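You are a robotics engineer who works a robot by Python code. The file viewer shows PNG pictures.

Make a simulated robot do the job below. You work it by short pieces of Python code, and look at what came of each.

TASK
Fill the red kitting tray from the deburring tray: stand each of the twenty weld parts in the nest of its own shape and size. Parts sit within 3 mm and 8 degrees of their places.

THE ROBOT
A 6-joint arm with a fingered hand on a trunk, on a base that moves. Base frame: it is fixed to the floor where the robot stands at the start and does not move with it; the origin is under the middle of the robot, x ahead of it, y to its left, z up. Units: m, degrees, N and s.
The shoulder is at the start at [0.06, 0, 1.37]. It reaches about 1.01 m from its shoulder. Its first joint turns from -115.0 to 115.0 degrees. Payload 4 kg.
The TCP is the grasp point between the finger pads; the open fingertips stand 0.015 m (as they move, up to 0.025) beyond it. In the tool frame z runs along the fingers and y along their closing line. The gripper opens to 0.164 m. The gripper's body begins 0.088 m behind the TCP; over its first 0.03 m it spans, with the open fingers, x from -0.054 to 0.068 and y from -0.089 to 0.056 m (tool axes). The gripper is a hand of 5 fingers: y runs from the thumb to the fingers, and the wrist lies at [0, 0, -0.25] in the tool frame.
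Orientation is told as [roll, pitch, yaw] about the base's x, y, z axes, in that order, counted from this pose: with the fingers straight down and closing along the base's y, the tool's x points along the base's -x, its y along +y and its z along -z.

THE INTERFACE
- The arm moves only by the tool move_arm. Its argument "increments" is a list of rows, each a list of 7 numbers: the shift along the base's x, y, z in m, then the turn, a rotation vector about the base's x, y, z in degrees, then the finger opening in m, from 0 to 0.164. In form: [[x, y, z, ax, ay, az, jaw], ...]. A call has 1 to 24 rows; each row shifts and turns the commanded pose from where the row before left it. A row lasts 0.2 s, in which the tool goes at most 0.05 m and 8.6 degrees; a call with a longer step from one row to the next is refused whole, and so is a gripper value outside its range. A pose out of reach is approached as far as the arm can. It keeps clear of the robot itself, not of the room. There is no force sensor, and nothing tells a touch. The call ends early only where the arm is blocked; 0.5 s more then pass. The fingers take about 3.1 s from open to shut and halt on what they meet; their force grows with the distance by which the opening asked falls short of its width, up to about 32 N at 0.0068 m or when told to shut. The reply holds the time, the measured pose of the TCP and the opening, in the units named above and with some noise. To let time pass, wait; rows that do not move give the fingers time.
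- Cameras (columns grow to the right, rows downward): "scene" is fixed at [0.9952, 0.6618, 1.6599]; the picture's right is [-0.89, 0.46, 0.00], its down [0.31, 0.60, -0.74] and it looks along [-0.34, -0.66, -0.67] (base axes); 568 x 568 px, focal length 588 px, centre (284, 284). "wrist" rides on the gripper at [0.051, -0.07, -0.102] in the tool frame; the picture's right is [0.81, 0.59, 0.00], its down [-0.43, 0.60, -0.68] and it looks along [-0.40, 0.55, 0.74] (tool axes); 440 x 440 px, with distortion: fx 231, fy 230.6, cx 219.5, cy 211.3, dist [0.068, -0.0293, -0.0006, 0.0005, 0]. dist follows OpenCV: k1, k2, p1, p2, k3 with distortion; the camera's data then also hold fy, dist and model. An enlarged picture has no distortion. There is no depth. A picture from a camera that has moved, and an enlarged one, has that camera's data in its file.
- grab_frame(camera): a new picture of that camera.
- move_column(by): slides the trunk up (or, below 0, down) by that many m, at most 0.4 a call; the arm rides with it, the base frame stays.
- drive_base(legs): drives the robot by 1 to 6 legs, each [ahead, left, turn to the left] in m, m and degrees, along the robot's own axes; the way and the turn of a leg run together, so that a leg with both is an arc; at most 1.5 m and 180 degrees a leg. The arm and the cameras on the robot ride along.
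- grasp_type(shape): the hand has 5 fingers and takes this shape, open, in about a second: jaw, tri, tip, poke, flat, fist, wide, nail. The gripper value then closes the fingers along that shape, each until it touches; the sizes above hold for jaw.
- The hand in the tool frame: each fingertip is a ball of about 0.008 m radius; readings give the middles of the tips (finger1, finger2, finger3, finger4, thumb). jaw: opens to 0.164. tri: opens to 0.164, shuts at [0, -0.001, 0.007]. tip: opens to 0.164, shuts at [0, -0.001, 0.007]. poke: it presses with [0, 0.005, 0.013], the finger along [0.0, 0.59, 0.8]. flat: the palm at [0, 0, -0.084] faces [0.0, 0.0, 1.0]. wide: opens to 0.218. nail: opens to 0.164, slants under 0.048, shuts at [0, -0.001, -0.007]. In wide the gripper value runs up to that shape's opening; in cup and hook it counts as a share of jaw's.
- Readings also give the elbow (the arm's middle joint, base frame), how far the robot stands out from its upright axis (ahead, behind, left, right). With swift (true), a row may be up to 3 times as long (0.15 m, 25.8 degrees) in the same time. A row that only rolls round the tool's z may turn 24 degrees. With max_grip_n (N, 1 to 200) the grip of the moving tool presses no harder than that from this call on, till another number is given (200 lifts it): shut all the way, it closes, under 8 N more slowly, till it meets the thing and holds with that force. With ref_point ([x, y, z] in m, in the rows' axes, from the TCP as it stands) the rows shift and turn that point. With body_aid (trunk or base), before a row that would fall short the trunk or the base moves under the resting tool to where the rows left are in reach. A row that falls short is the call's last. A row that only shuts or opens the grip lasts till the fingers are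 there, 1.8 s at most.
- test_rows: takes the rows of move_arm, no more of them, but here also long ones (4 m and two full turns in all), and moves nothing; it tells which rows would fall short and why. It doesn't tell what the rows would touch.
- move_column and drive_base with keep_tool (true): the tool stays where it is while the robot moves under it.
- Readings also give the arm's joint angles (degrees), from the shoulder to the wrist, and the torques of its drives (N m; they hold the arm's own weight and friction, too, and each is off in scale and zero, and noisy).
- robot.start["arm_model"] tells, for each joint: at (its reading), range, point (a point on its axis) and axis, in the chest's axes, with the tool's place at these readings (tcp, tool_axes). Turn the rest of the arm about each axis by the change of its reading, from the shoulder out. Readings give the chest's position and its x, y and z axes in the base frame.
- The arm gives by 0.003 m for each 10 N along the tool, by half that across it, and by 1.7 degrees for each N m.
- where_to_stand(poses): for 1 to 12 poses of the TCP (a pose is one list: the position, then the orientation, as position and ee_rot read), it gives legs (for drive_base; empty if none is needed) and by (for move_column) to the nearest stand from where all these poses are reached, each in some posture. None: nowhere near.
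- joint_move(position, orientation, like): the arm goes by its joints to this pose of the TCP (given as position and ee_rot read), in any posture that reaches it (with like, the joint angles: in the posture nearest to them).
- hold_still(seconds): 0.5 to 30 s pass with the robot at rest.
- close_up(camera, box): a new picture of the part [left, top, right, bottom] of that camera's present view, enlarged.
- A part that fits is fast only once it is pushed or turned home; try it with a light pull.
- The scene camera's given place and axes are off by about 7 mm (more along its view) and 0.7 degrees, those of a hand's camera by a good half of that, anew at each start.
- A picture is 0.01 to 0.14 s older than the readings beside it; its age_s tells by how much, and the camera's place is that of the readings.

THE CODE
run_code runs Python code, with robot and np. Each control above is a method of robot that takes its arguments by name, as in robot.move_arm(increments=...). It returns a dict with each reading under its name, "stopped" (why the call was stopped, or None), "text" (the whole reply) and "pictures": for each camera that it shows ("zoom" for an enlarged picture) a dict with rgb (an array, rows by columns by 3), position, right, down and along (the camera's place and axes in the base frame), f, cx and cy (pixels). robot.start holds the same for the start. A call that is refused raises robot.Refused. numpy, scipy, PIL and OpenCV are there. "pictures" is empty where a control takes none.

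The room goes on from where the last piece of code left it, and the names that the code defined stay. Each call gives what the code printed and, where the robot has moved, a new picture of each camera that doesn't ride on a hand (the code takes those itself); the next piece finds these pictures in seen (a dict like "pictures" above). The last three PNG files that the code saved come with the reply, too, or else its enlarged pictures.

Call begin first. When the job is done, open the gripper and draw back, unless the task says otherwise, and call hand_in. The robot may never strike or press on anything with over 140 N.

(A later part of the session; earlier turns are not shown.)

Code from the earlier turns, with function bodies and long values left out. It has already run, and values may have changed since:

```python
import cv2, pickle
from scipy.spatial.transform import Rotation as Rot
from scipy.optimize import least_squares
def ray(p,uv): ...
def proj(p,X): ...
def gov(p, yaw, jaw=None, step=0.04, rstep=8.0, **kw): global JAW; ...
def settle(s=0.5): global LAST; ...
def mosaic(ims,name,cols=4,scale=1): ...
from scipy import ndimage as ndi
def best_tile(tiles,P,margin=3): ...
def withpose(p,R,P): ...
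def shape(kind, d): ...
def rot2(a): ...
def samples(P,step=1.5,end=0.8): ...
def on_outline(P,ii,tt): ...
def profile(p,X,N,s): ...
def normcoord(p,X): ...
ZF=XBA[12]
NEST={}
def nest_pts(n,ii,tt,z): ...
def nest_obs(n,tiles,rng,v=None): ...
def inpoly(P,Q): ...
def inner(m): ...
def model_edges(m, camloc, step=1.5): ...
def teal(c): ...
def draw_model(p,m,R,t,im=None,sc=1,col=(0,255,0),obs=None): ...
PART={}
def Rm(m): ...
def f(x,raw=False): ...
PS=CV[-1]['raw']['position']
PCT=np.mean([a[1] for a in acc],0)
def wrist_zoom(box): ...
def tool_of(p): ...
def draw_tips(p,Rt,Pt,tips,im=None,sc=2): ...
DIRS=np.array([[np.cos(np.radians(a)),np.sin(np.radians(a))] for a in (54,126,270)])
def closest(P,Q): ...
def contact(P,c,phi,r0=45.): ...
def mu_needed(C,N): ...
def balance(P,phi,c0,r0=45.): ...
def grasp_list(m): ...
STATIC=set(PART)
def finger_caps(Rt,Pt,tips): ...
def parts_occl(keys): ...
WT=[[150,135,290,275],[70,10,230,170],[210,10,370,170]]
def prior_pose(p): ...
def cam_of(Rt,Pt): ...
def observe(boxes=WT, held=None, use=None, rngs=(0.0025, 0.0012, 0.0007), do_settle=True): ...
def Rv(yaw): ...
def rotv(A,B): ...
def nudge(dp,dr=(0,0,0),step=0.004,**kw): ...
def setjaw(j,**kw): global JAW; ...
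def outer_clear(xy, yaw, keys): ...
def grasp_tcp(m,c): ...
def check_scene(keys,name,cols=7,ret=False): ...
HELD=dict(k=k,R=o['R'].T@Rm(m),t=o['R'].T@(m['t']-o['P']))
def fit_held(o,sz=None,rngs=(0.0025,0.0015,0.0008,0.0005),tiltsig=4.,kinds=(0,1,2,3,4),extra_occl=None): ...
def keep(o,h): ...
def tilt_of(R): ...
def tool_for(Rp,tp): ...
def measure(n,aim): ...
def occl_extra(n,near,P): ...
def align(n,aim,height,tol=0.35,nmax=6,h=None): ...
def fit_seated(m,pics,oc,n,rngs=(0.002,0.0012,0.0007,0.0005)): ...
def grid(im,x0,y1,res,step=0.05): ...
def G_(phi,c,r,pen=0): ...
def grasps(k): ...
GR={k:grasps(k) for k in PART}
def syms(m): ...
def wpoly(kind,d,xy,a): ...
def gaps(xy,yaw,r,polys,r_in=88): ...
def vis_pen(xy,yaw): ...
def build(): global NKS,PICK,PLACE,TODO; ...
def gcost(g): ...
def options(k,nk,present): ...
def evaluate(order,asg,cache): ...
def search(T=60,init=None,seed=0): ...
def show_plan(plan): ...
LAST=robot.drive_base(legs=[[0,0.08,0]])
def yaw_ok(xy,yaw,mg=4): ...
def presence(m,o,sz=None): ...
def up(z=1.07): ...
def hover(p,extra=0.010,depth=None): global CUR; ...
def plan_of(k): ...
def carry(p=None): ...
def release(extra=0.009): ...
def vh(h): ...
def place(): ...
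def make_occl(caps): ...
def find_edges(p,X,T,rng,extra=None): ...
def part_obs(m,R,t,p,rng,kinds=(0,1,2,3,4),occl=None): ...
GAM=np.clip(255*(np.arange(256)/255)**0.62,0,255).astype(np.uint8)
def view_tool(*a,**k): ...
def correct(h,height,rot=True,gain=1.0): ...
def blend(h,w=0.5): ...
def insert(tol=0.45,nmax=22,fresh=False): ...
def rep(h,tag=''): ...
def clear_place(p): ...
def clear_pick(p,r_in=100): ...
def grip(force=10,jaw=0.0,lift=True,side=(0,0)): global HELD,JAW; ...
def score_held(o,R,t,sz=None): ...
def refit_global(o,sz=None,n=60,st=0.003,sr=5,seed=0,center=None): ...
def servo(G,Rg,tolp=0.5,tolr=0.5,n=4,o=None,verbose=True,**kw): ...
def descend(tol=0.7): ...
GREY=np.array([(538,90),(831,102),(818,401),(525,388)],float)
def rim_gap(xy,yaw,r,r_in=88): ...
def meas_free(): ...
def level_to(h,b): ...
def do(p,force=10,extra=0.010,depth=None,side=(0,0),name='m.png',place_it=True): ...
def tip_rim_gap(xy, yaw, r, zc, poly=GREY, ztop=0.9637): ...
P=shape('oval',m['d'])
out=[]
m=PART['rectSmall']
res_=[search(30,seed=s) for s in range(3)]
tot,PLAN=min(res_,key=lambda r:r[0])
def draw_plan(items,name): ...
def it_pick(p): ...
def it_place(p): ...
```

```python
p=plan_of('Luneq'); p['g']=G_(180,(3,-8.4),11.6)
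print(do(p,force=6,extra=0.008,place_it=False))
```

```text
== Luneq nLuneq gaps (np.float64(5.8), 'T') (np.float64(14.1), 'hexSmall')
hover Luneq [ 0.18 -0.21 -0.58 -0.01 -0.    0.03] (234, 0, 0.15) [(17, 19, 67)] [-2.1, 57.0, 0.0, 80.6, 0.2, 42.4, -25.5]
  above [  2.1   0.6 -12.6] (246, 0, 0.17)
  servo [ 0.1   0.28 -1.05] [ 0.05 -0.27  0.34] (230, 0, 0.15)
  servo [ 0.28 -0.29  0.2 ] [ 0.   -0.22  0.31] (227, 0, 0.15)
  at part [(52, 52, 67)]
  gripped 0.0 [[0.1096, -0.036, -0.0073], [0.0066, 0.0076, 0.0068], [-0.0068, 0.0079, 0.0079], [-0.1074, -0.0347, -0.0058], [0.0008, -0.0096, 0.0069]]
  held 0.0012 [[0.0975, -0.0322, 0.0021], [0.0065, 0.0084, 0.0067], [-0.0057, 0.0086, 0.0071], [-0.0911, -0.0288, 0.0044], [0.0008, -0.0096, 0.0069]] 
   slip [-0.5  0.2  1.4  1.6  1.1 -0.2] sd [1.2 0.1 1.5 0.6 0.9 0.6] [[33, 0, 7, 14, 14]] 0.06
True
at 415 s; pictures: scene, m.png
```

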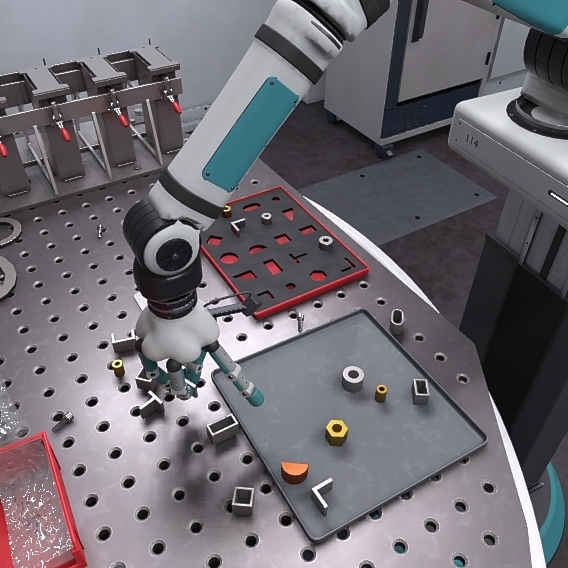

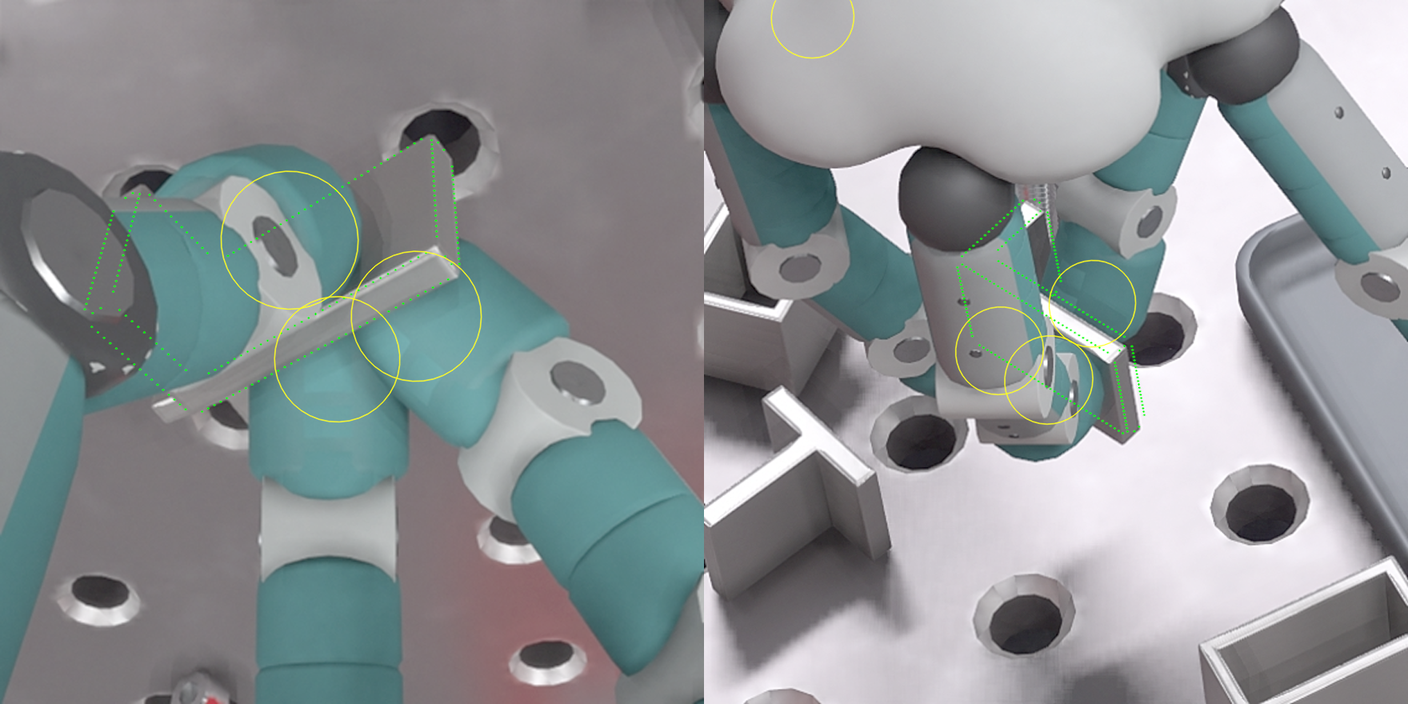

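```python
m=PART['Luneq']; up(); gov([0.76,-0.12,1.07],-100,step=0.03); gov([0.76,-0.12,1.04],-100,step=0.015)
h=meas_free(); print(h['sd'],HELD['t']*1000); h=meas_free(); CUR['keep']=False
mosaic(view_tool(h['o'],m,h['R'],h['t'],sz=h['sz']),'m.png',2)
```

```text
free [ 0.7511 -0.1209  1.017 ] [ 2.1 -0.3] [ 0.1  0.2  0.1  1.9 -0.2 -1.4] [[27, 0, 8, 14, 14], [52, 0, 1, 17, 0]] 0.05 (0, 144, 0.04)
[0.052  0.1089 0.1133 0.3967 0.3556 0.2298] [-3.2279 -8.239   1.1844]
  free [ 0.751  -0.1209  1.0174] [2.1 0.9] [ 0.3  0.1  0.4  0.   1.3 -0.9] [[18, 0, 8, 14, 14], [48, 0, 1, 17, 0]] 0.05 (0, 145, 0.04)
at 421 s; pictures: scene, m.png
```

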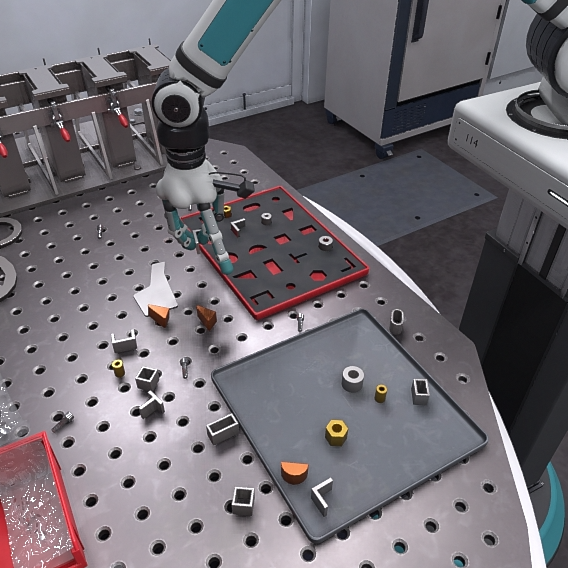

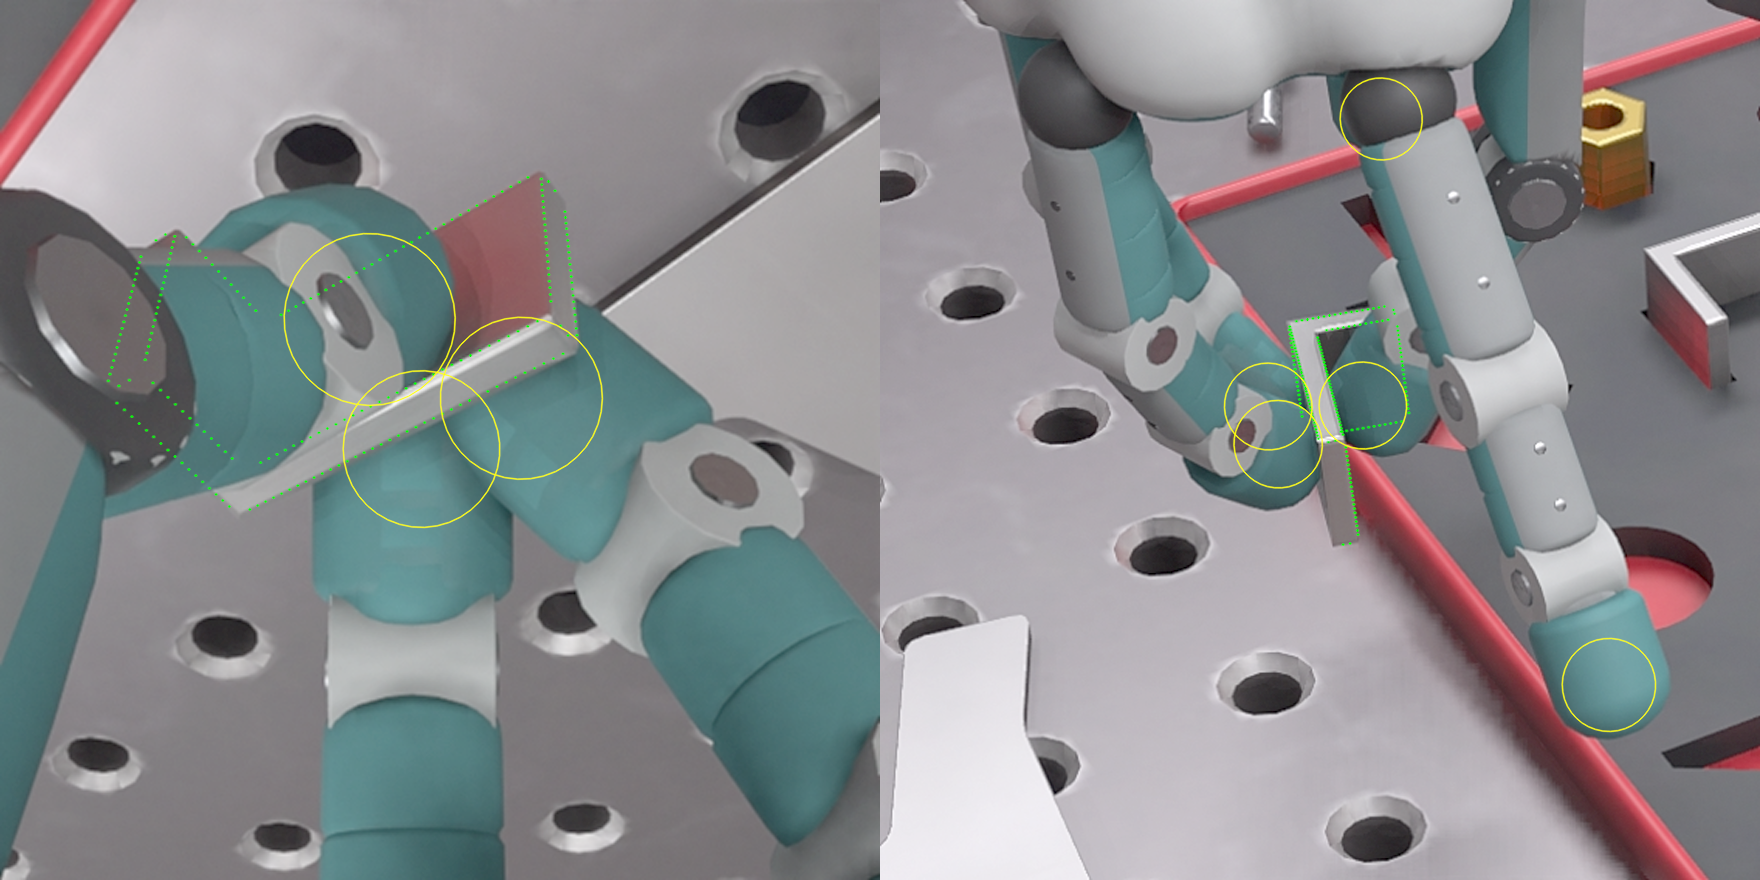

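```python
o=h['o']; Rn,Pn=cam_of(o['R'],o['P'])
z1=withpose(wrist_zoom([190,150,260,220]),Rn,Pn)
a=GAM[cv2.resize(z1['rgb'],(1100,1100),interpolation=cv2.INTER_CUBIC)]
print('px per mm',z1['f']*2.5/np.linalg.norm(h['t']-Pn)/1000)
def lines_chamfer(m,camloc,c,step=1.5):
    P=shape(m['kind'],m['d']);H=m['H'];I=inner(m); Xs=[];Ts=[];Ks=[]; ez=np.array([0,0,1.])
    def add(X,T,k,keep): Xs.append(X[keep]);Ts.append(T[keep]);Ks.append(np.full(keep.sum(),k))
    for poly,sg,k in([(P,1,0)]+([(I,-1,1)] if I is not None else [])):
        ii,tt=samples(poly,step,1.2); Q,T=on_outline(poly,ii,tt); z=np.zeros((len(Q),1)); N=sg*np.c_[T[:,1],-T[:,0],z]; Q=np.c_[Q,z]; T=np.c_[T,z]
        v=camloc-Q; v/=np.linalg.norm(v,axis=1,keepdims=True); vn=(v*N).sum(1); vc=(vn+v[:,2])/1.414
        add(Q-c*N,T,k,np.ones(len(Q),bool)); add(Q-c*ez,T,k,vc>0.25)
        if k==0:
            v=camloc-(Q-H*ez); v/=np.linalg.norm(v,axis=1,keepdims=True); vn=(v*N).sum(1)
            add(Q-(H-c)*ez,T,2,vn>0.1)
    E=np.roll(P,-1,0)-P; E/=np.linalg.norm(E,axis=1,keepdims=True); Nn=np.c_[E[:,1],-E[:,0]]
    f=((camloc[:2]-P)*Nn).sum(1)/np.linalg.norm(camloc); zs=-np.arange(2,H-1,step); al=np.ones(len(zs),bool)
    for i in range(len(P)):
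        turn=np.degrees(np.arctan2(E[i-1,0]*E[i,1]-E[i-1,1]*E[i,0],E[i-1]@E[i])); sil=(f[i]>0)!=(f[i-1]>0)
        if turn>0 and (sil or (turn>50 and min(f[i],f[i-1])>0.12)): add(np.c_[np.tile(P[i],(len(zs),1)),zs],np.tile(ez,(len(zs),1)),3 if sil else 4,al)
    X=np.concatenate(Xs);T=np.concatenate(Ts);K=np.concatenate(Ks)
    D=camloc-X;D/=np.linalg.norm(D,axis=1,keepdims=True); S=X[:,None]+D[:,None]*np.arange(2.0,60,0.8)[None,:,None]
    Ps=P*(1-0.7/np.abs(P).max(0))
    if m['kind'] in('L','T','U'): Ps=shape(m['kind'],[m['d'][0]-1.2,m['d'][1]-1.2,m['d'][2]-1.2])
    hid=(inpoly(Ps,S[...,:2])&(S[...,2]<-0.5)).any(1)&(K>=2)
    return X[~hid],T[~hid],K[~hid]
def draw_ch(p,m,R,t,c,im,sc):
    X,T,K=lines_chamfer(m,(p['position']-t)@R*1000,c,2.0)
    for q in (proj(p,X@R.T/1000+t)+.5)*sc-.5:
        if np.abs(q).max()<5000: cv2.circle(im,(int(q[0]*16),int(q[1]*16)),20,(0,255,0),-1,cv2.LINE_AA,4)
    return im
mosaic([a,draw_ch(z1,m,h['R'],h['t'],0.6,a.copy(),2.5)],'m.png',2,0.9)
```

```text
px per mm 26.94719969229201
at 421 s; pictures: m.png
```

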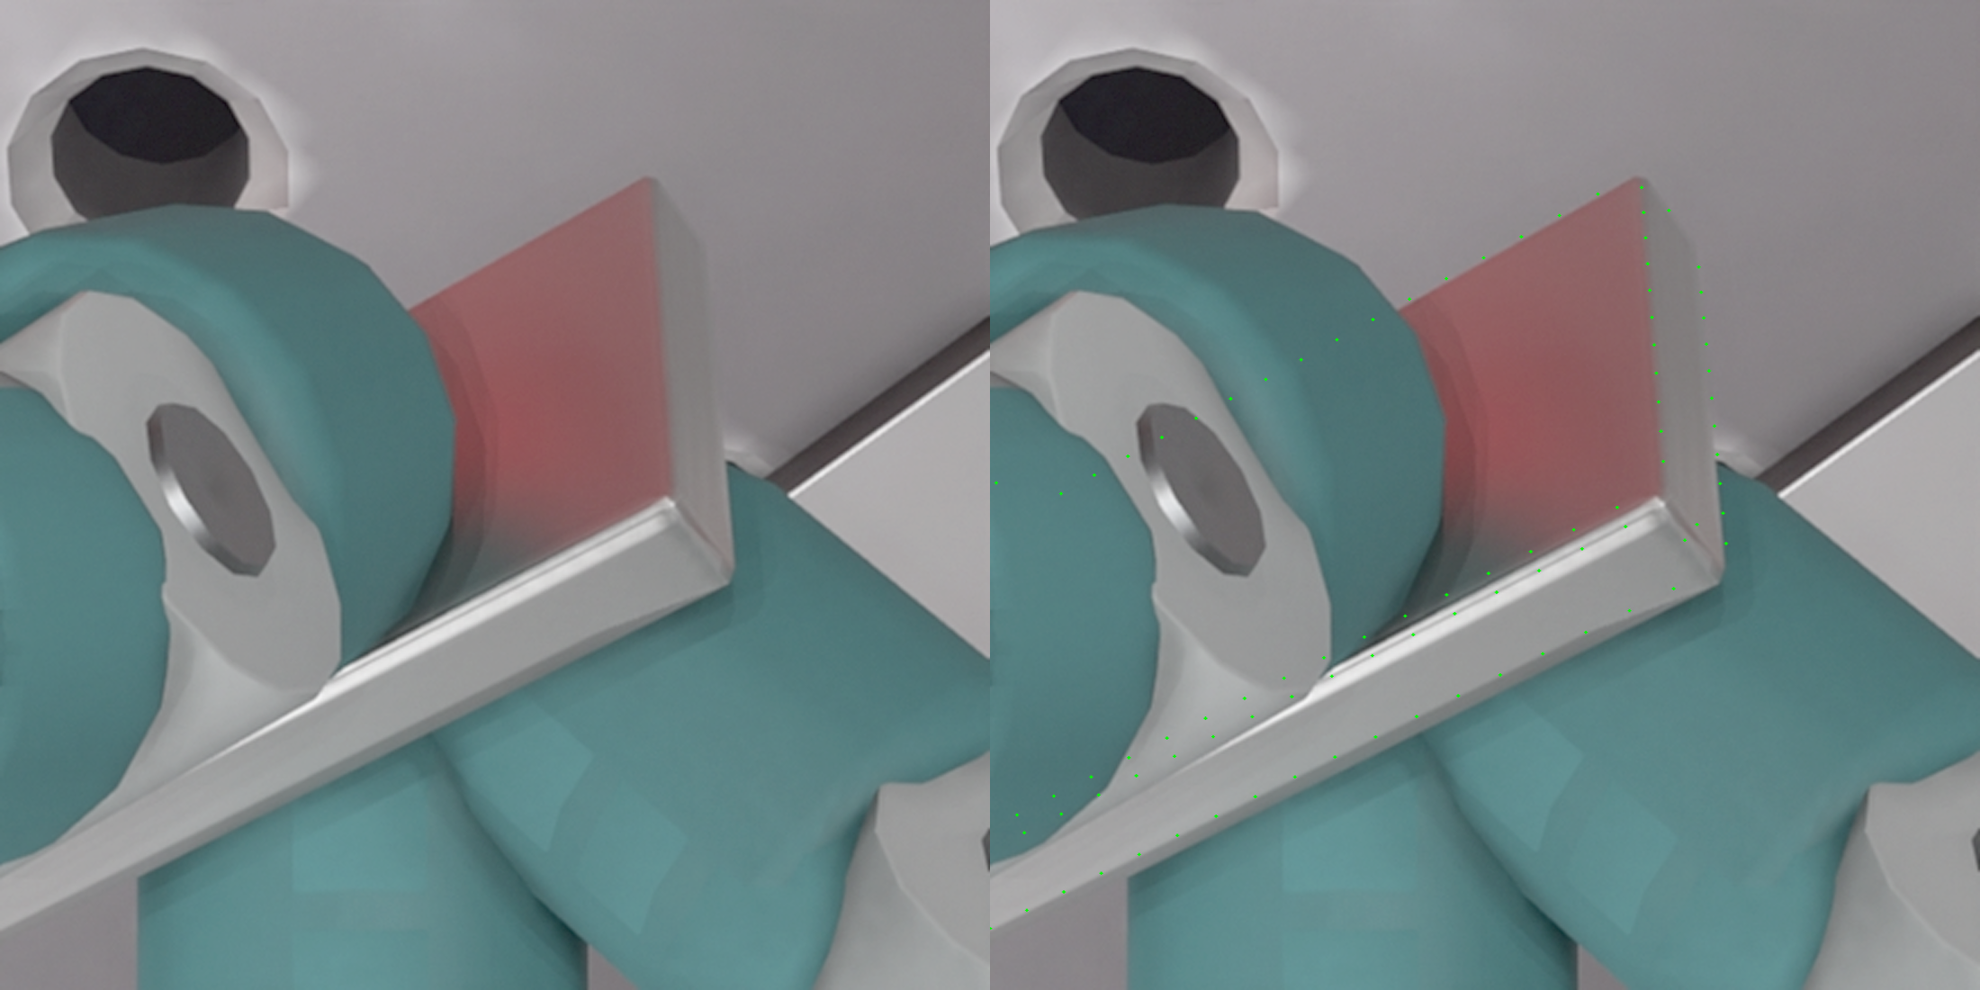

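```python
def find_edges(p,X,T,rng,pw=None):
    V=X-p['position']; dist=np.linalg.norm(V,axis=1,keepdims=True); V=V/dist
    N=np.cross(T,V); nn=np.linalg.norm(N,axis=1,keepdims=True); N=N/np.maximum(nn,1e-6)
    ds=0.00005; s=np.arange(-rng-0.0005,rng+0.0005,ds)
    pr=0;ok=nn[:,0]>0.25
    for o in(-0.0004,0,0.0004):
        a,b=profile(p,X+T*o,N,s); pr=pr+a/3; ok&=b
    g=np.linalg.norm(ndi.gaussian_filter1d(np.sqrt(pr+10),max(2,float(np.median(dist))/p['f']*0.6/ds),axis=1,order=1),axis=2)*0.0002/ds
    pk=(g[:,1:-1]>=g[:,:-2])&(g[:,1:-1]>g[:,2:])&(np.abs(s[1:-1])<=rng)
    sc=np.where(pk,g[:,1:-1]**(0.5 if pw is None else pw[:,None])*np.exp(-0.5*(s[1:-1]/rng/0.9)**2),0)
    j=sc.argmax(1)+1; i=np.arange(len(X)); gi=g[i,j]; tl=teal(pr); a=tl[i,np.maximum(j-9,0)]; b=tl[i,np.minimum(j+9,len(s)-1)]
    ok&=(sc.max(1)>0)&(gi>0.13)&~(a&b); find_edges.teal=a|b
    return s[j],N,ok,gi
def part_obs(m,R,t,p,rng,kinds=(0,1,2,3,4),occl=None):
    cl=(p['position']-t)@R*1000; X,T,K=model_edges(m,cl); s=np.isin(K,kinds); X,T,K=X[s],T[s],K[s]
    v=cl-X; v/=np.linalg.norm(v,axis=1,keepdims=True); vn=v[:,0]*T[:,1]-v[:,1]*T[:,0]
    sil=((K==0)&(vn<0))|((K==1)&(vn>0))|(K==2)|(K==3)
    Xw=X@R.T/1000+t;Tw=T@R.T
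    e,N,ok,g=find_edges(p,Xw,Tw,rng,np.full(len(X),1.0 if rng<0.0013 else 0.5)); ok&=~(find_edges.teal&((K==2)|(K==4)|(K==1)))
    if occl is not None: ok&=~occl(p,Xw)
    w=np.where(sil,1.0,np.where(K==4,0.6,0.4))*np.clip(g/0.4,0.4,1)
    return dict(X=X[ok],Y=(Xw+N*e[:,None])[ok],N=N[ok],K=K[ok],g=g[ok],e=e[ok],p=p,tot=len(X),w=w[ok])
def fit_held(o,sz=None,rngs=(0.0022,0.0012,0.0009,0.0007),tiltsig=4.,kinds=(0,1,2,3,4),extra_occl=None,tsig=2.):
    m=PART[HELD['k']]; R0_=o['R']@HELD['R']; t0=o['P']+o['R']@HELD['t']; x=np.zeros(6)
    def pose(x): return Rot.from_rotvec(x[3:],degrees=True).as_matrix()@R0_,t0+x[:3]/1000
    pics=[o['tiles'][0]]+([sz] if sz is not None else [])
    oc=o['occl'] if extra_occl is None else (lambda p,X:o['occl'](p,X)|extra_occl(p,X))
    for rng in rngs:
        rng=max(rng,0.0007); R,t=pose(x); O=[part_obs(m,R,t,p,rng if i==0 else max(rng,0.0008),kinds,oc) for i,p in enumerate(pics)]
        X,Y,N,W=[np.concatenate([q[a] for q in O]) for a in('X','Y','N','w')]; W=W*0.8
        def ee(x): R,t=pose(x); return ((X@R.T+(t-Y)*1000)*N).sum(1)
        def f(x):
            e=ee(x)/max(rng*300,0.2); return np.r_[e/np.sqrt(np.sqrt(1+e*e))*W,x[:3]/tsig,x[3:5]/tiltsig,x[5]/(0.01 if m['kind']=='circ' else tiltsig*1.2)]
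        s=least_squares(f,x); x=s.x
    R,t=pose(x); cov=np.linalg.inv(s.jac.T@s.jac)
    return dict(R=R,t=t,x=x,sd=np.sqrt(np.diag(cov)),n=[np.bincount(q['K'].astype(int),minlength=5).tolist() for q in O],med=round(float(np.median(np.abs(ee(x)))) if len(X) else 9,2))
Rk,tk=HELD['R'].copy(),HELD['t'].copy(); rg=np.random.default_rng(0)
for i in range(8):
    HELD['R']=Rot.from_rotvec(rg.normal(0,1.2,3),degrees=True).as_matrix()@Rk; HELD['t']=tk+rg.normal(0,0.0005,3)
    q=fit_held(h['o'],h['sz']); print(np.round((q['t']-q['R'][:,2]*0.024-h['b'])*1000,2),np.round(rotv(q['R'],h['R']),2),q['med'],q['n'],round(score_held(h['o'],q['R'],q['t'],h['sz']),1))
keep(h['o'],q)
mosaic([a,draw_model(z1,m,q['R'],q['t'],a.copy(),2.5)],'m.png',2,0.7)
```

```text
[0.01 0.02 0.05] [-0.14 -0.02  0.03] 0.06 [[18, 0, 8, 14, 14], [48, 0, 1, 17, 0]] 95.3
[0.01 0.02 0.06] [-0.12 -0.01  0.02] 0.06 [[18, 0, 8, 14, 14], [48, 0, 1, 17, 0]] 95.2
[0.02 0.   0.05] [-0.18 -0.04  0.06] 0.06 [[18, 0, 8, 14, 14], [48, 0, 1, 17, 0]] 95.2
[0.01 0.02 0.06] [-0.14 -0.01  0.03] 0.06 [[18, 0, 8, 14, 14], [48, 0, 1, 17, 0]] 95.3
[0.01 0.02 0.05] [-0.13 -0.02  0.04] 0.06 [[18, 0, 8, 14, 14], [48, 0, 1, 17, 0]] 95.0
[0.01 0.01 0.05] [-0.16 -0.01  0.04] 0.06 [[18, 0, 8, 14, 14], [48, 0, 1, 17, 0]] 95.2
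[0.01 0.02 0.05] [-0.15 -0.03  0.03] 0.06 [[18, 0, 8, 14, 14], [48, 0, 1, 17, 0]] 95.1
[0.01 0.02 0.05] [-0.12 -0.02  0.04] 0.06 [[18, 0, 8, 14, 14], [48, 0, 1, 17, 0]] 95.0
at 421 s; pictures: m.png
```

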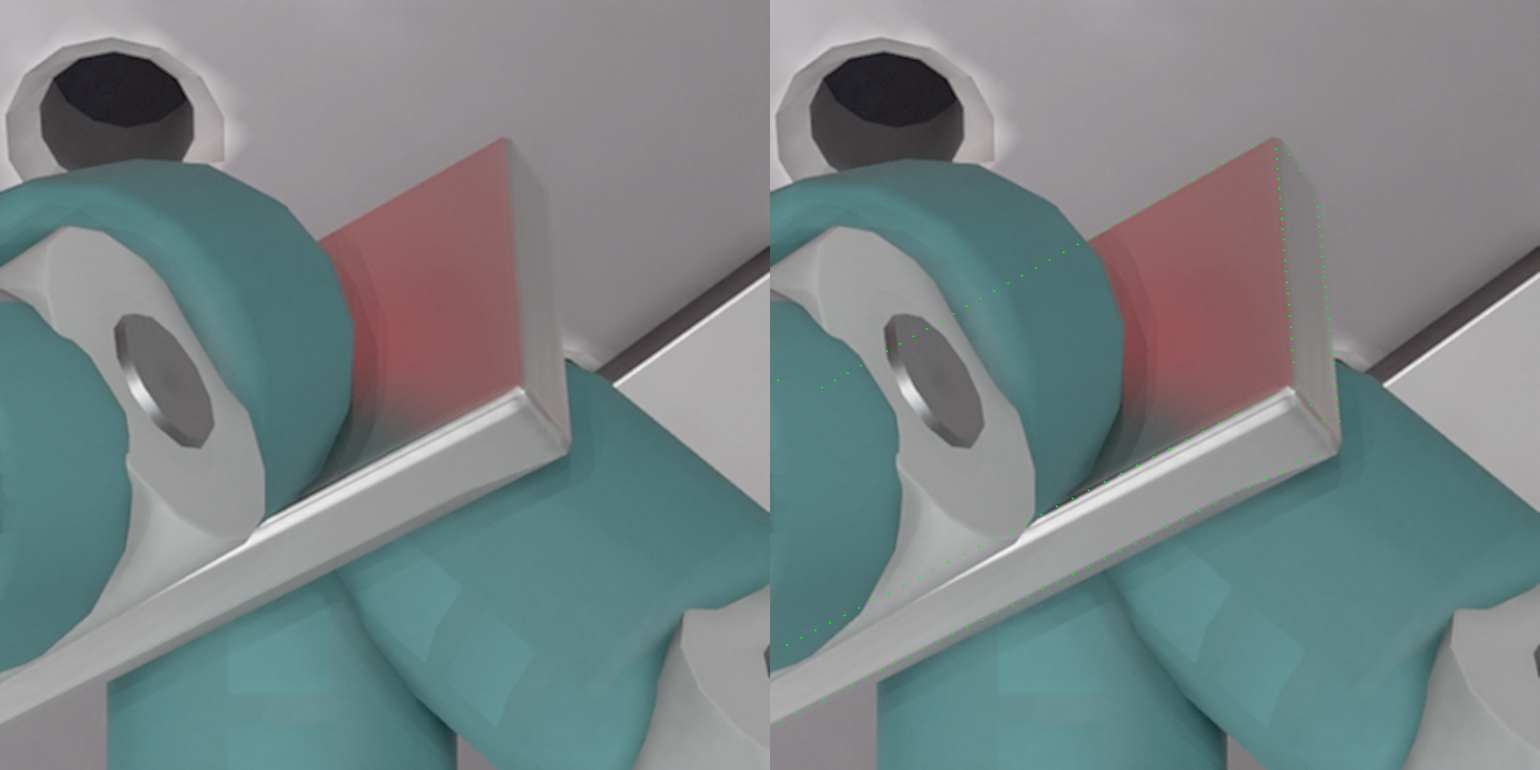

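```python
def show_mask(o,p,hh,sc):
    im=GAM[cv2.resize(p['rgb'],None,fx=sc,fy=sc,interpolation=cv2.INTER_CUBIC)].copy(); H,W=p['rgb'].shape[:2]
    U,V=np.meshgrid(np.arange(0,W,4),np.arange(0,H,4)); X=p['position']+ray(p,np.c_[U.ravel(),V.ravel()])*(np.linalg.norm(hh['t']-p['position'])+0.004)
    mk=o['occl'](p,X).reshape(U.shape).astype(np.uint8); cs,_=cv2.findContours(cv2.resize(mk,im.shape[1::-1],interpolation=cv2.INTER_NEAREST),cv2.RETR_LIST,cv2.CHAIN_APPROX_NONE); cv2.drawContours(im,cs,-1,(255,0,255),1)
    q=part_obs(PART[HELD['k']],hh['R'],hh['t'],p,0.0007,occl=o['occl'])
    for u in (proj(p,q['Y'])+.5)*sc-.5: cv2.circle(im,(int(u[0]),int(u[1])),2,(0,255,0),-1)
    return im
mosaic([show_mask(h['o'],h['o']['tiles'][0],q,2),cv2.resize(show_mask(h['o'],h['sz'],q,2),(880,880))],'m.png',2)
```

```text
at 421 s; pictures: m.png
```

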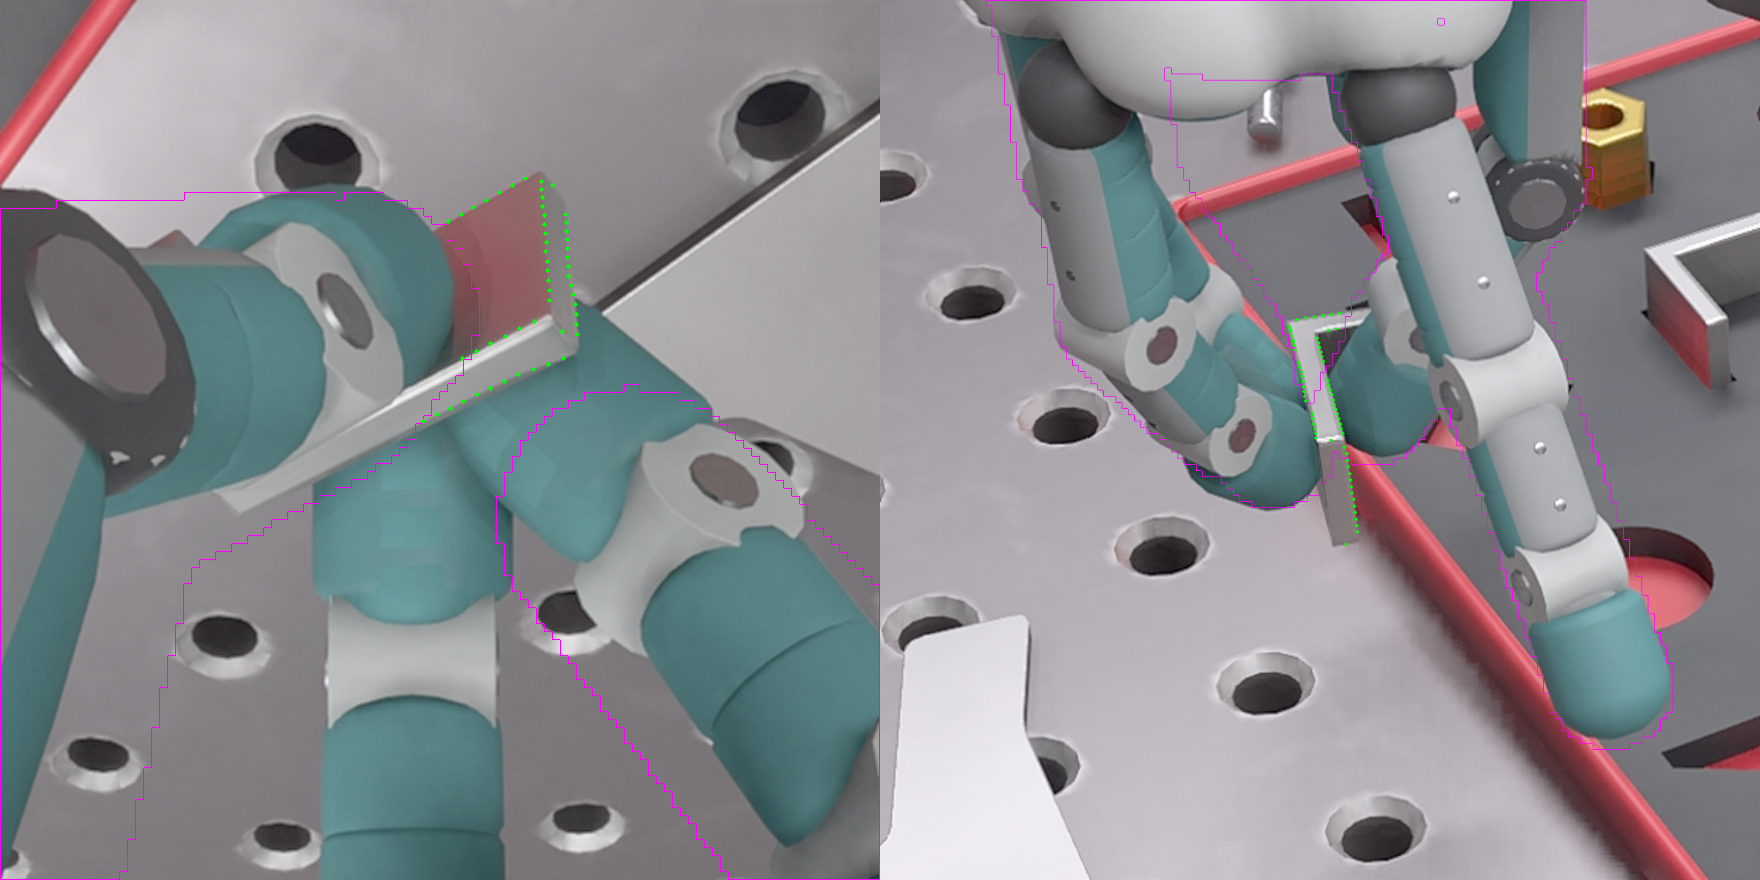

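```python
def finger_caps(Rt,Pt,tips):
    caps=[]
    for i,q in enumerate(tips):
        q=np.array(q); r=np.hypot(q[0],q[1]); az=np.radians([-18,54,126,198,270][i]); u=np.array([np.cos(az),np.sin(az),0]); z=np.array([0,0,1.])
        if i in(0,3): ch=[q,u*0.045-z*0.095]; rr=[0.0112]
        else: ch=[q+u*0.003,q+u*0.0125-z*0.013,u*(0.038+0.55*r)-z*0.039,u*0.043-z*0.095]; rr=[0.0098,0.0095,0.0115]
        for a,b,r_ in zip(ch[:-1],ch[1:],rr): caps.append((Pt+Rt@a,Pt+Rt@b,r_))
    caps.append((Pt+Rt@np.array([0,0,-0.130]),Pt+Rt@np.array([0,0,-0.131]),0.056))
    caps.append((Pt+Rt@(PCT*[1.05,1.05,1.08]),Pt+Rt@(PCT*[0.6,0.6,1.5]),0.016))
    return caps
_mo=make_occl
def make_occl(caps):
    full=_mo(caps); hand=_mo([c for c in caps if c[2]!=0.016])
    return lambda p,X: full(p,X) if np.linalg.norm(p['position']-PS)<0.01 else hand(p,X)
h0=h; h=meas_free(); print(rotv(h['R'],q['R']),h['sd']); ims=[show_mask(h['o'],h['o']['tiles'][0],h,2),cv2.resize(show_mask(h['o'],h['sz'],h,2),(880,880))]
HK=(HELD['R'].copy(),HELD['t'].copy())
h=carry(); print(h['n'],h['sd'],LAST['joint angles']); mosaic(ims+vh(h),'m.png',2,0.8)
```

```text
free [ 0.7507 -0.1206  1.0176] [2.6 1. ] [-0.2 -0.   0.1  0.6  0.1  0.8] [[47, 0, 9, 14, 14], [62, 0, 1, 20, 0]] 0.09 (0, 144, 0.04)
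[0.5833 0.1091 0.7896] [0.0494 0.1118 0.0991 0.3593 0.3021 0.1978]
  over off [ 0.09 -0.16 16.8 ] rot [-3.1 -0.1 -2.6] err 1.18 slip [ 0.3  0.2 -0.8 -1.1  1.6 -1.3] n [79, 41] med 0.05 loc (59, 4, 0.06)
[[42, 0, 9, 14, 14], [6, 0, 3, 18, 14]] [0.123  0.0983 0.16   0.4519 0.3506 0.2871] [41.3, 52.4, 0.0, 90.4, 0.2, 36.8, 134.7]
at 431 s; pictures: scene, m.png
```

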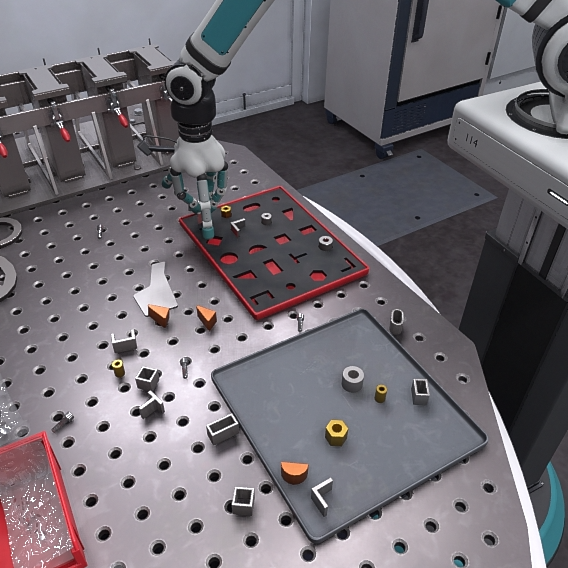

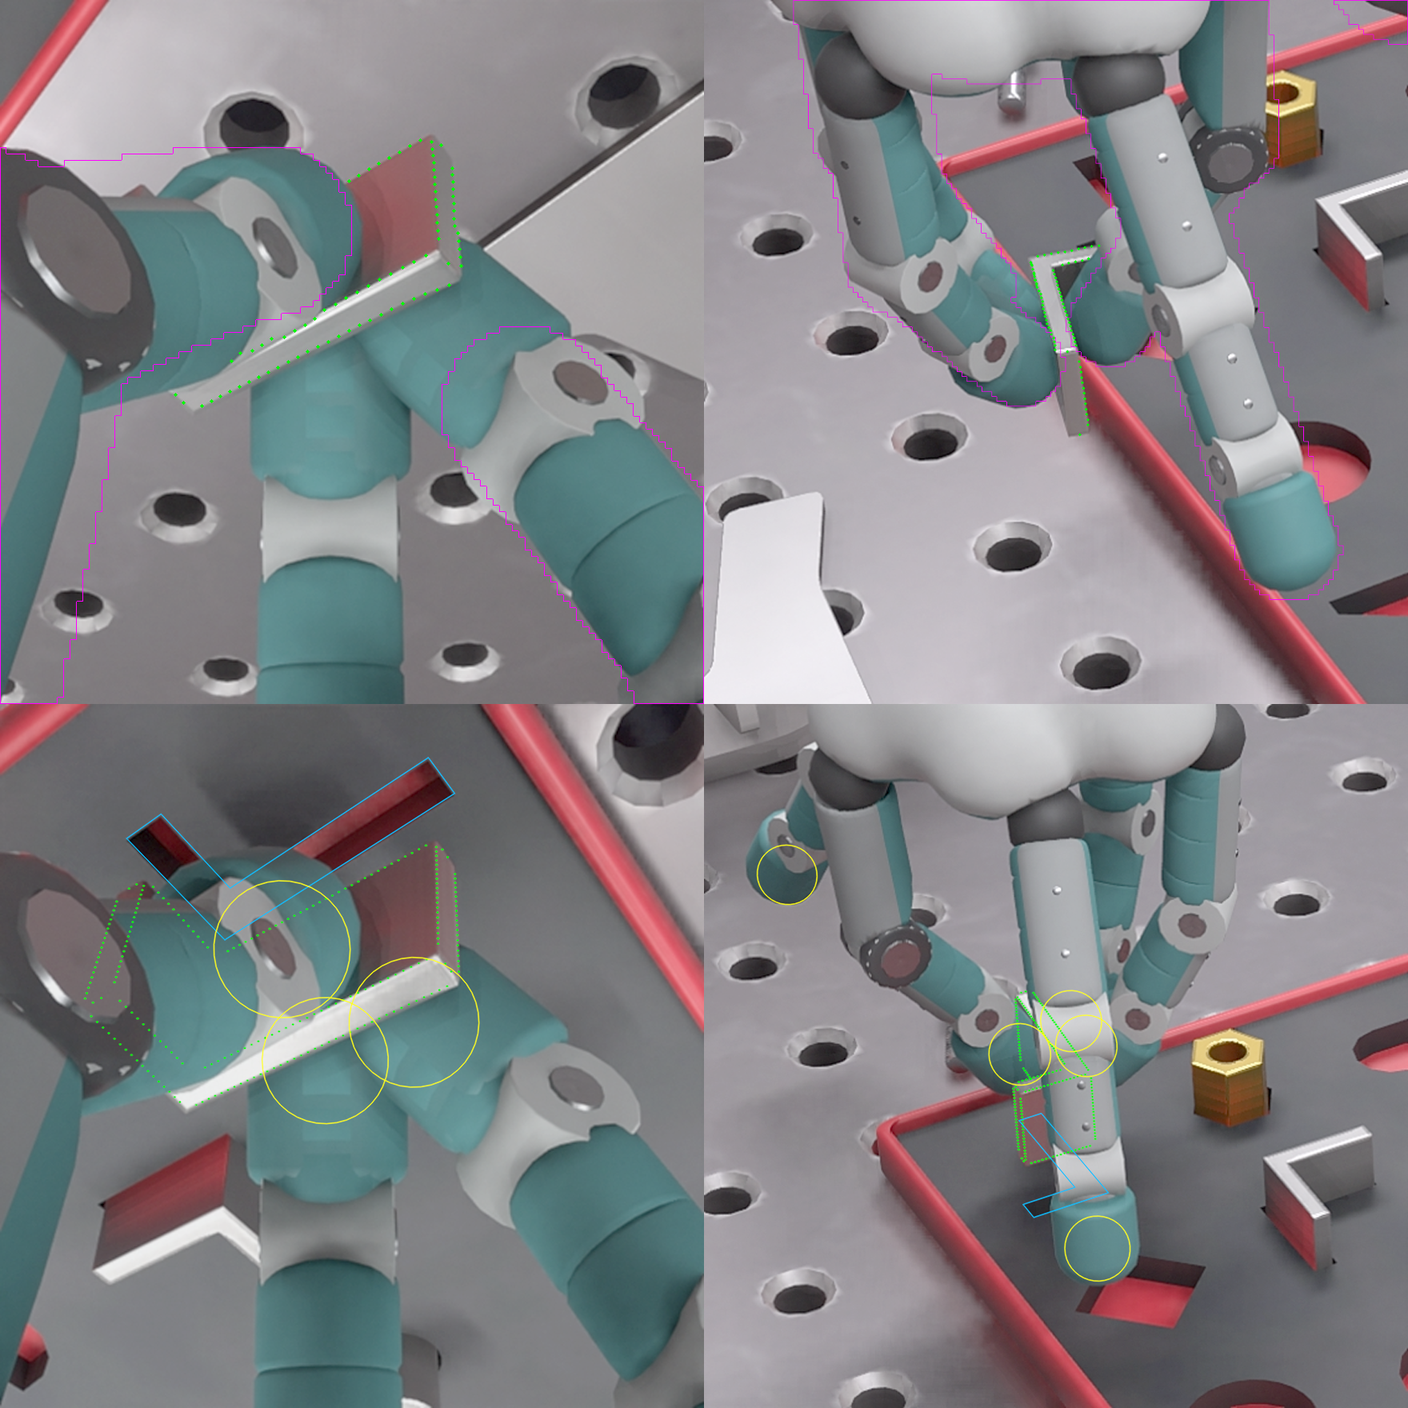

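```python
def held_occl(Rt,Pt):
    m=PART[HELD['k']]; R=Rt@HELD['R']; t=Pt+Rt@HELD['t']; P=shape(m['kind'],m['d'])
    def oc(p,X):
        A=(X-t)@R*1000; C=(p['position']-t)@R*1000; D=C-A; zs=np.arange(-25.5,1.6,1.0); tt=(zs[None]-A[:,2:])/D[:,2:]
        Q=A[:,None,:2]+tt[...,None]*D[:,None,:2]
        return ((inpoly(P,Q)|(closest(P,Q)[0]<1.3))&(tt>0)).any(1)
    return oc
def nest_edges(p,X,N,rng):
    s=np.arange(rng+0.0008,-rng-0.0008,-0.00005); pr,ok=profile(p,X,N,s)
    ref=np.median(pr[:,:12],1); dev=np.abs(pr-ref[:,None]).max(2)
    g=np.linalg.norm(ndi.gaussian_filter1d(pr,2,axis=1,order=1),axis=2); out=np.full(len(X),np.nan)
    for i in np.nonzero(ok)[0]:
        r=ref[i]
        if r.max()-r.min()>14 or not 18<r.mean()<135 or dev[i,:14].max()>7: continue
        j=np.argmax(dev[i]>max(8,0.16*r.mean()))
        if j<10 or j>len(s)-12: continue
        k=j-4
        while k<min(j+14,len(s)-2) and not(g[i,k]>=g[i,k-1] and g[i,k]>=g[i,k+1] and g[i,k]>0.5 and dev[i,k]>6): k+=1
        if k>=min(j+14,len(s)-2): continue
        den=g[i,k-1]-2*g[i,k]+g[i,k+1]; f=0.5*(g[i,k-1]-g[i,k+1])/den if den<0 else 0
        out[i]=s[k]-f*0.00005
    return out
def observe(boxes=WT,held=None,use=None,rngs=(0.0025,0.0012,0.0007),do_settle=True):
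    if do_settle: settle()
    tiles=[wrist_zoom(b) for b in boxes]; Rt0,Pt0=prior_pose(tiles[0]); x=np.zeros(6)
    def pose(x): return Rot.from_rotvec(x[3:],degrees=True).as_matrix()@Rt0,Pt0+x[:3]/1000
    near=[k for k in (use if use is not None else STATIC) if np.linalg.norm(PART[k]['t']-Pt0)<0.16 and k!=held]
    nn=[k for k,n in NEST.items() if np.linalg.norm(n['xy']-Pt0[:2])<0.16 and not n.get('full')]
    info=(0,0,0); sd=np.ones(6)
    for rng in rngs:
        Rt,Pt=pose(x); Rn,Pn=cam_of(Rt,Pt); ts=[withpose(t,Rn,Pn) for t in tiles]; oc=oc0=make_occl(finger_caps(Rt,Pt,LAST['fingertips']))
        if held: ho=held_occl(Rt,Pt); oc=lambda p,X: oc0(p,X)|ho(p,X)
        Xs=[];Ns=[];Us=[];Ws=[];n1=0
        for k in near:
            m=PART[k]; box=np.array([m['t']+[a*.012,b*.012,0] for a in(-1,1) for b in(-1,1)]); t=best_tile(ts,box,-40)
            if t is None: continue
            o=part_obs(m,Rm(m),m['t'],t,rng,(0,1,3),oc); Xw=o['X']@Rm(m).T/1000+m['t']; s=Xw[:,2]>ZF+0.002
            if s.sum()<6: continue
            Xs.append(Xw[s]);Ns.append(o['N'][s]);Us.append(normcoord(t,o['Y'][s]));Ws.append(0.35*o['w'][s]); n1+=int(s.sum())
        po=parts_occl(near)
        for k in nn:
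            n=NEST[k]; o=nest_obs(n,ts,rng)
            if o is None: continue
            X,N=nest_pts(n,o[0],o[1],ZF); s=~oc(ts[0],X)&~po(ts[0],X)
            if s.sum()<4: continue
            Nn=np.cross(np.cross([0,0,1],N),X-Pn); Nn/=np.linalg.norm(Nn,axis=1,keepdims=True)
            Xs.append(X[s]);Ns.append(Nn[s]);Us.append(o[2][s]);Ws.append(np.full(s.sum(),0.7))
        if not Xs: break
        X,N,U,W=map(np.concatenate,(Xs,Ns,Us,Ws)); D=np.c_[U,np.ones(len(U))]; D/=np.linalg.norm(D,axis=1,keepdims=True)
        def ee(x):
            Rn,Pn=cam_of(*pose(x)); d=D@Rn.T; v=X-Pn; return ((v-d*(v*d).sum(1)[:,None])*N).sum(1)*1000
        def f(x):
            e=ee(x)/max(rng*250,0.18); return np.r_[e/np.sqrt(np.sqrt(1+e*e))*W,x[:3]/0.65,x[3:]/0.07]
        s=least_squares(f,x); x=s.x; sd=np.sqrt(np.diag(np.linalg.inv(s.jac.T@s.jac))); info=(n1,len(X)-n1,round(float(np.median(np.abs(ee(x)))),2),round(float(sd[:3].max()),2))
    Rt,Pt=pose(x); Rn,Pn=cam_of(Rt,Pt)
    return dict(R=Rt,P=Pt,tiles=[withpose(t,Rn,Pn) for t in tiles],x=x,info=info,tips=np.array(LAST['fingertips']),occl=make_occl(finger_caps(Rt,Pt,LAST['fingertips'])))
h=insert(fresh=True); ims=vh(h)
if CUR['in']: ims+=release()
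mosaic(ims,'m.png',2,0.7)
```

```text
align off [ 0.96 -0.16  7.52] rot [ 0.4 -0.9 -0.6] err 1.22 slip [-0.3 -0.  -0.2  0.3 -0.7 -0.4] n [80, 47] med 0.1 loc (62, 17, 0.05, 0.29)
  align off [-0.18  0.06  3.08] rot [ 0.9 -0.5 -0.4] err 0.36 slip [ 0.1 -0.1  0.2  0.5 -0.1 -0.5] n [81, 52] med 0.1 loc (82, 11, 0.07, 0.29)
  align off [-0.01 -0.29  1.82] rot [ 0.8 -0.3 -0.4] err 0.38 slip [ 0.2 -0.1  0.2  0.2  0.1 -0.3] n [81, 52] med 0.1 loc (86, 10, 0.08, 0.3)
  enter off [-0.35  0.26 -1.43] rot [ 0.8  0.2 -0.7] err 0.71 slip [ 0.1 -0.   0.1  0.1  0.7 -0.5] n [73, 47] med 0.14 loc (92, 21, 0.06, 0.29)
  deep off [ 0.28  0.46 -4.43] rot [ 0.7  0.5 -0.8] err 0.81 slip [ 0.1  0.   0.2 -0.   1.  -0.5] n [70, 43] med 0.15 loc (96, 13, 0.09, 0.4)
  deep off [ 0.46  0.07 -5.78] rot [ 0.7  0.5 -0.7] err 0.71 slip [ 0.2 -0.   0.3 -0.   1.  -0.4] n [67, 41] med 0.13 loc (98, 13, 0.1, 0.41)
  SEATED? Luneq ([39, 59], 0.14) [ 0.87  0.28 16.78] tilt [-1.5  1.1] turn 0.7 t 442.8
at 443 s; pictures: scene, m.png
```

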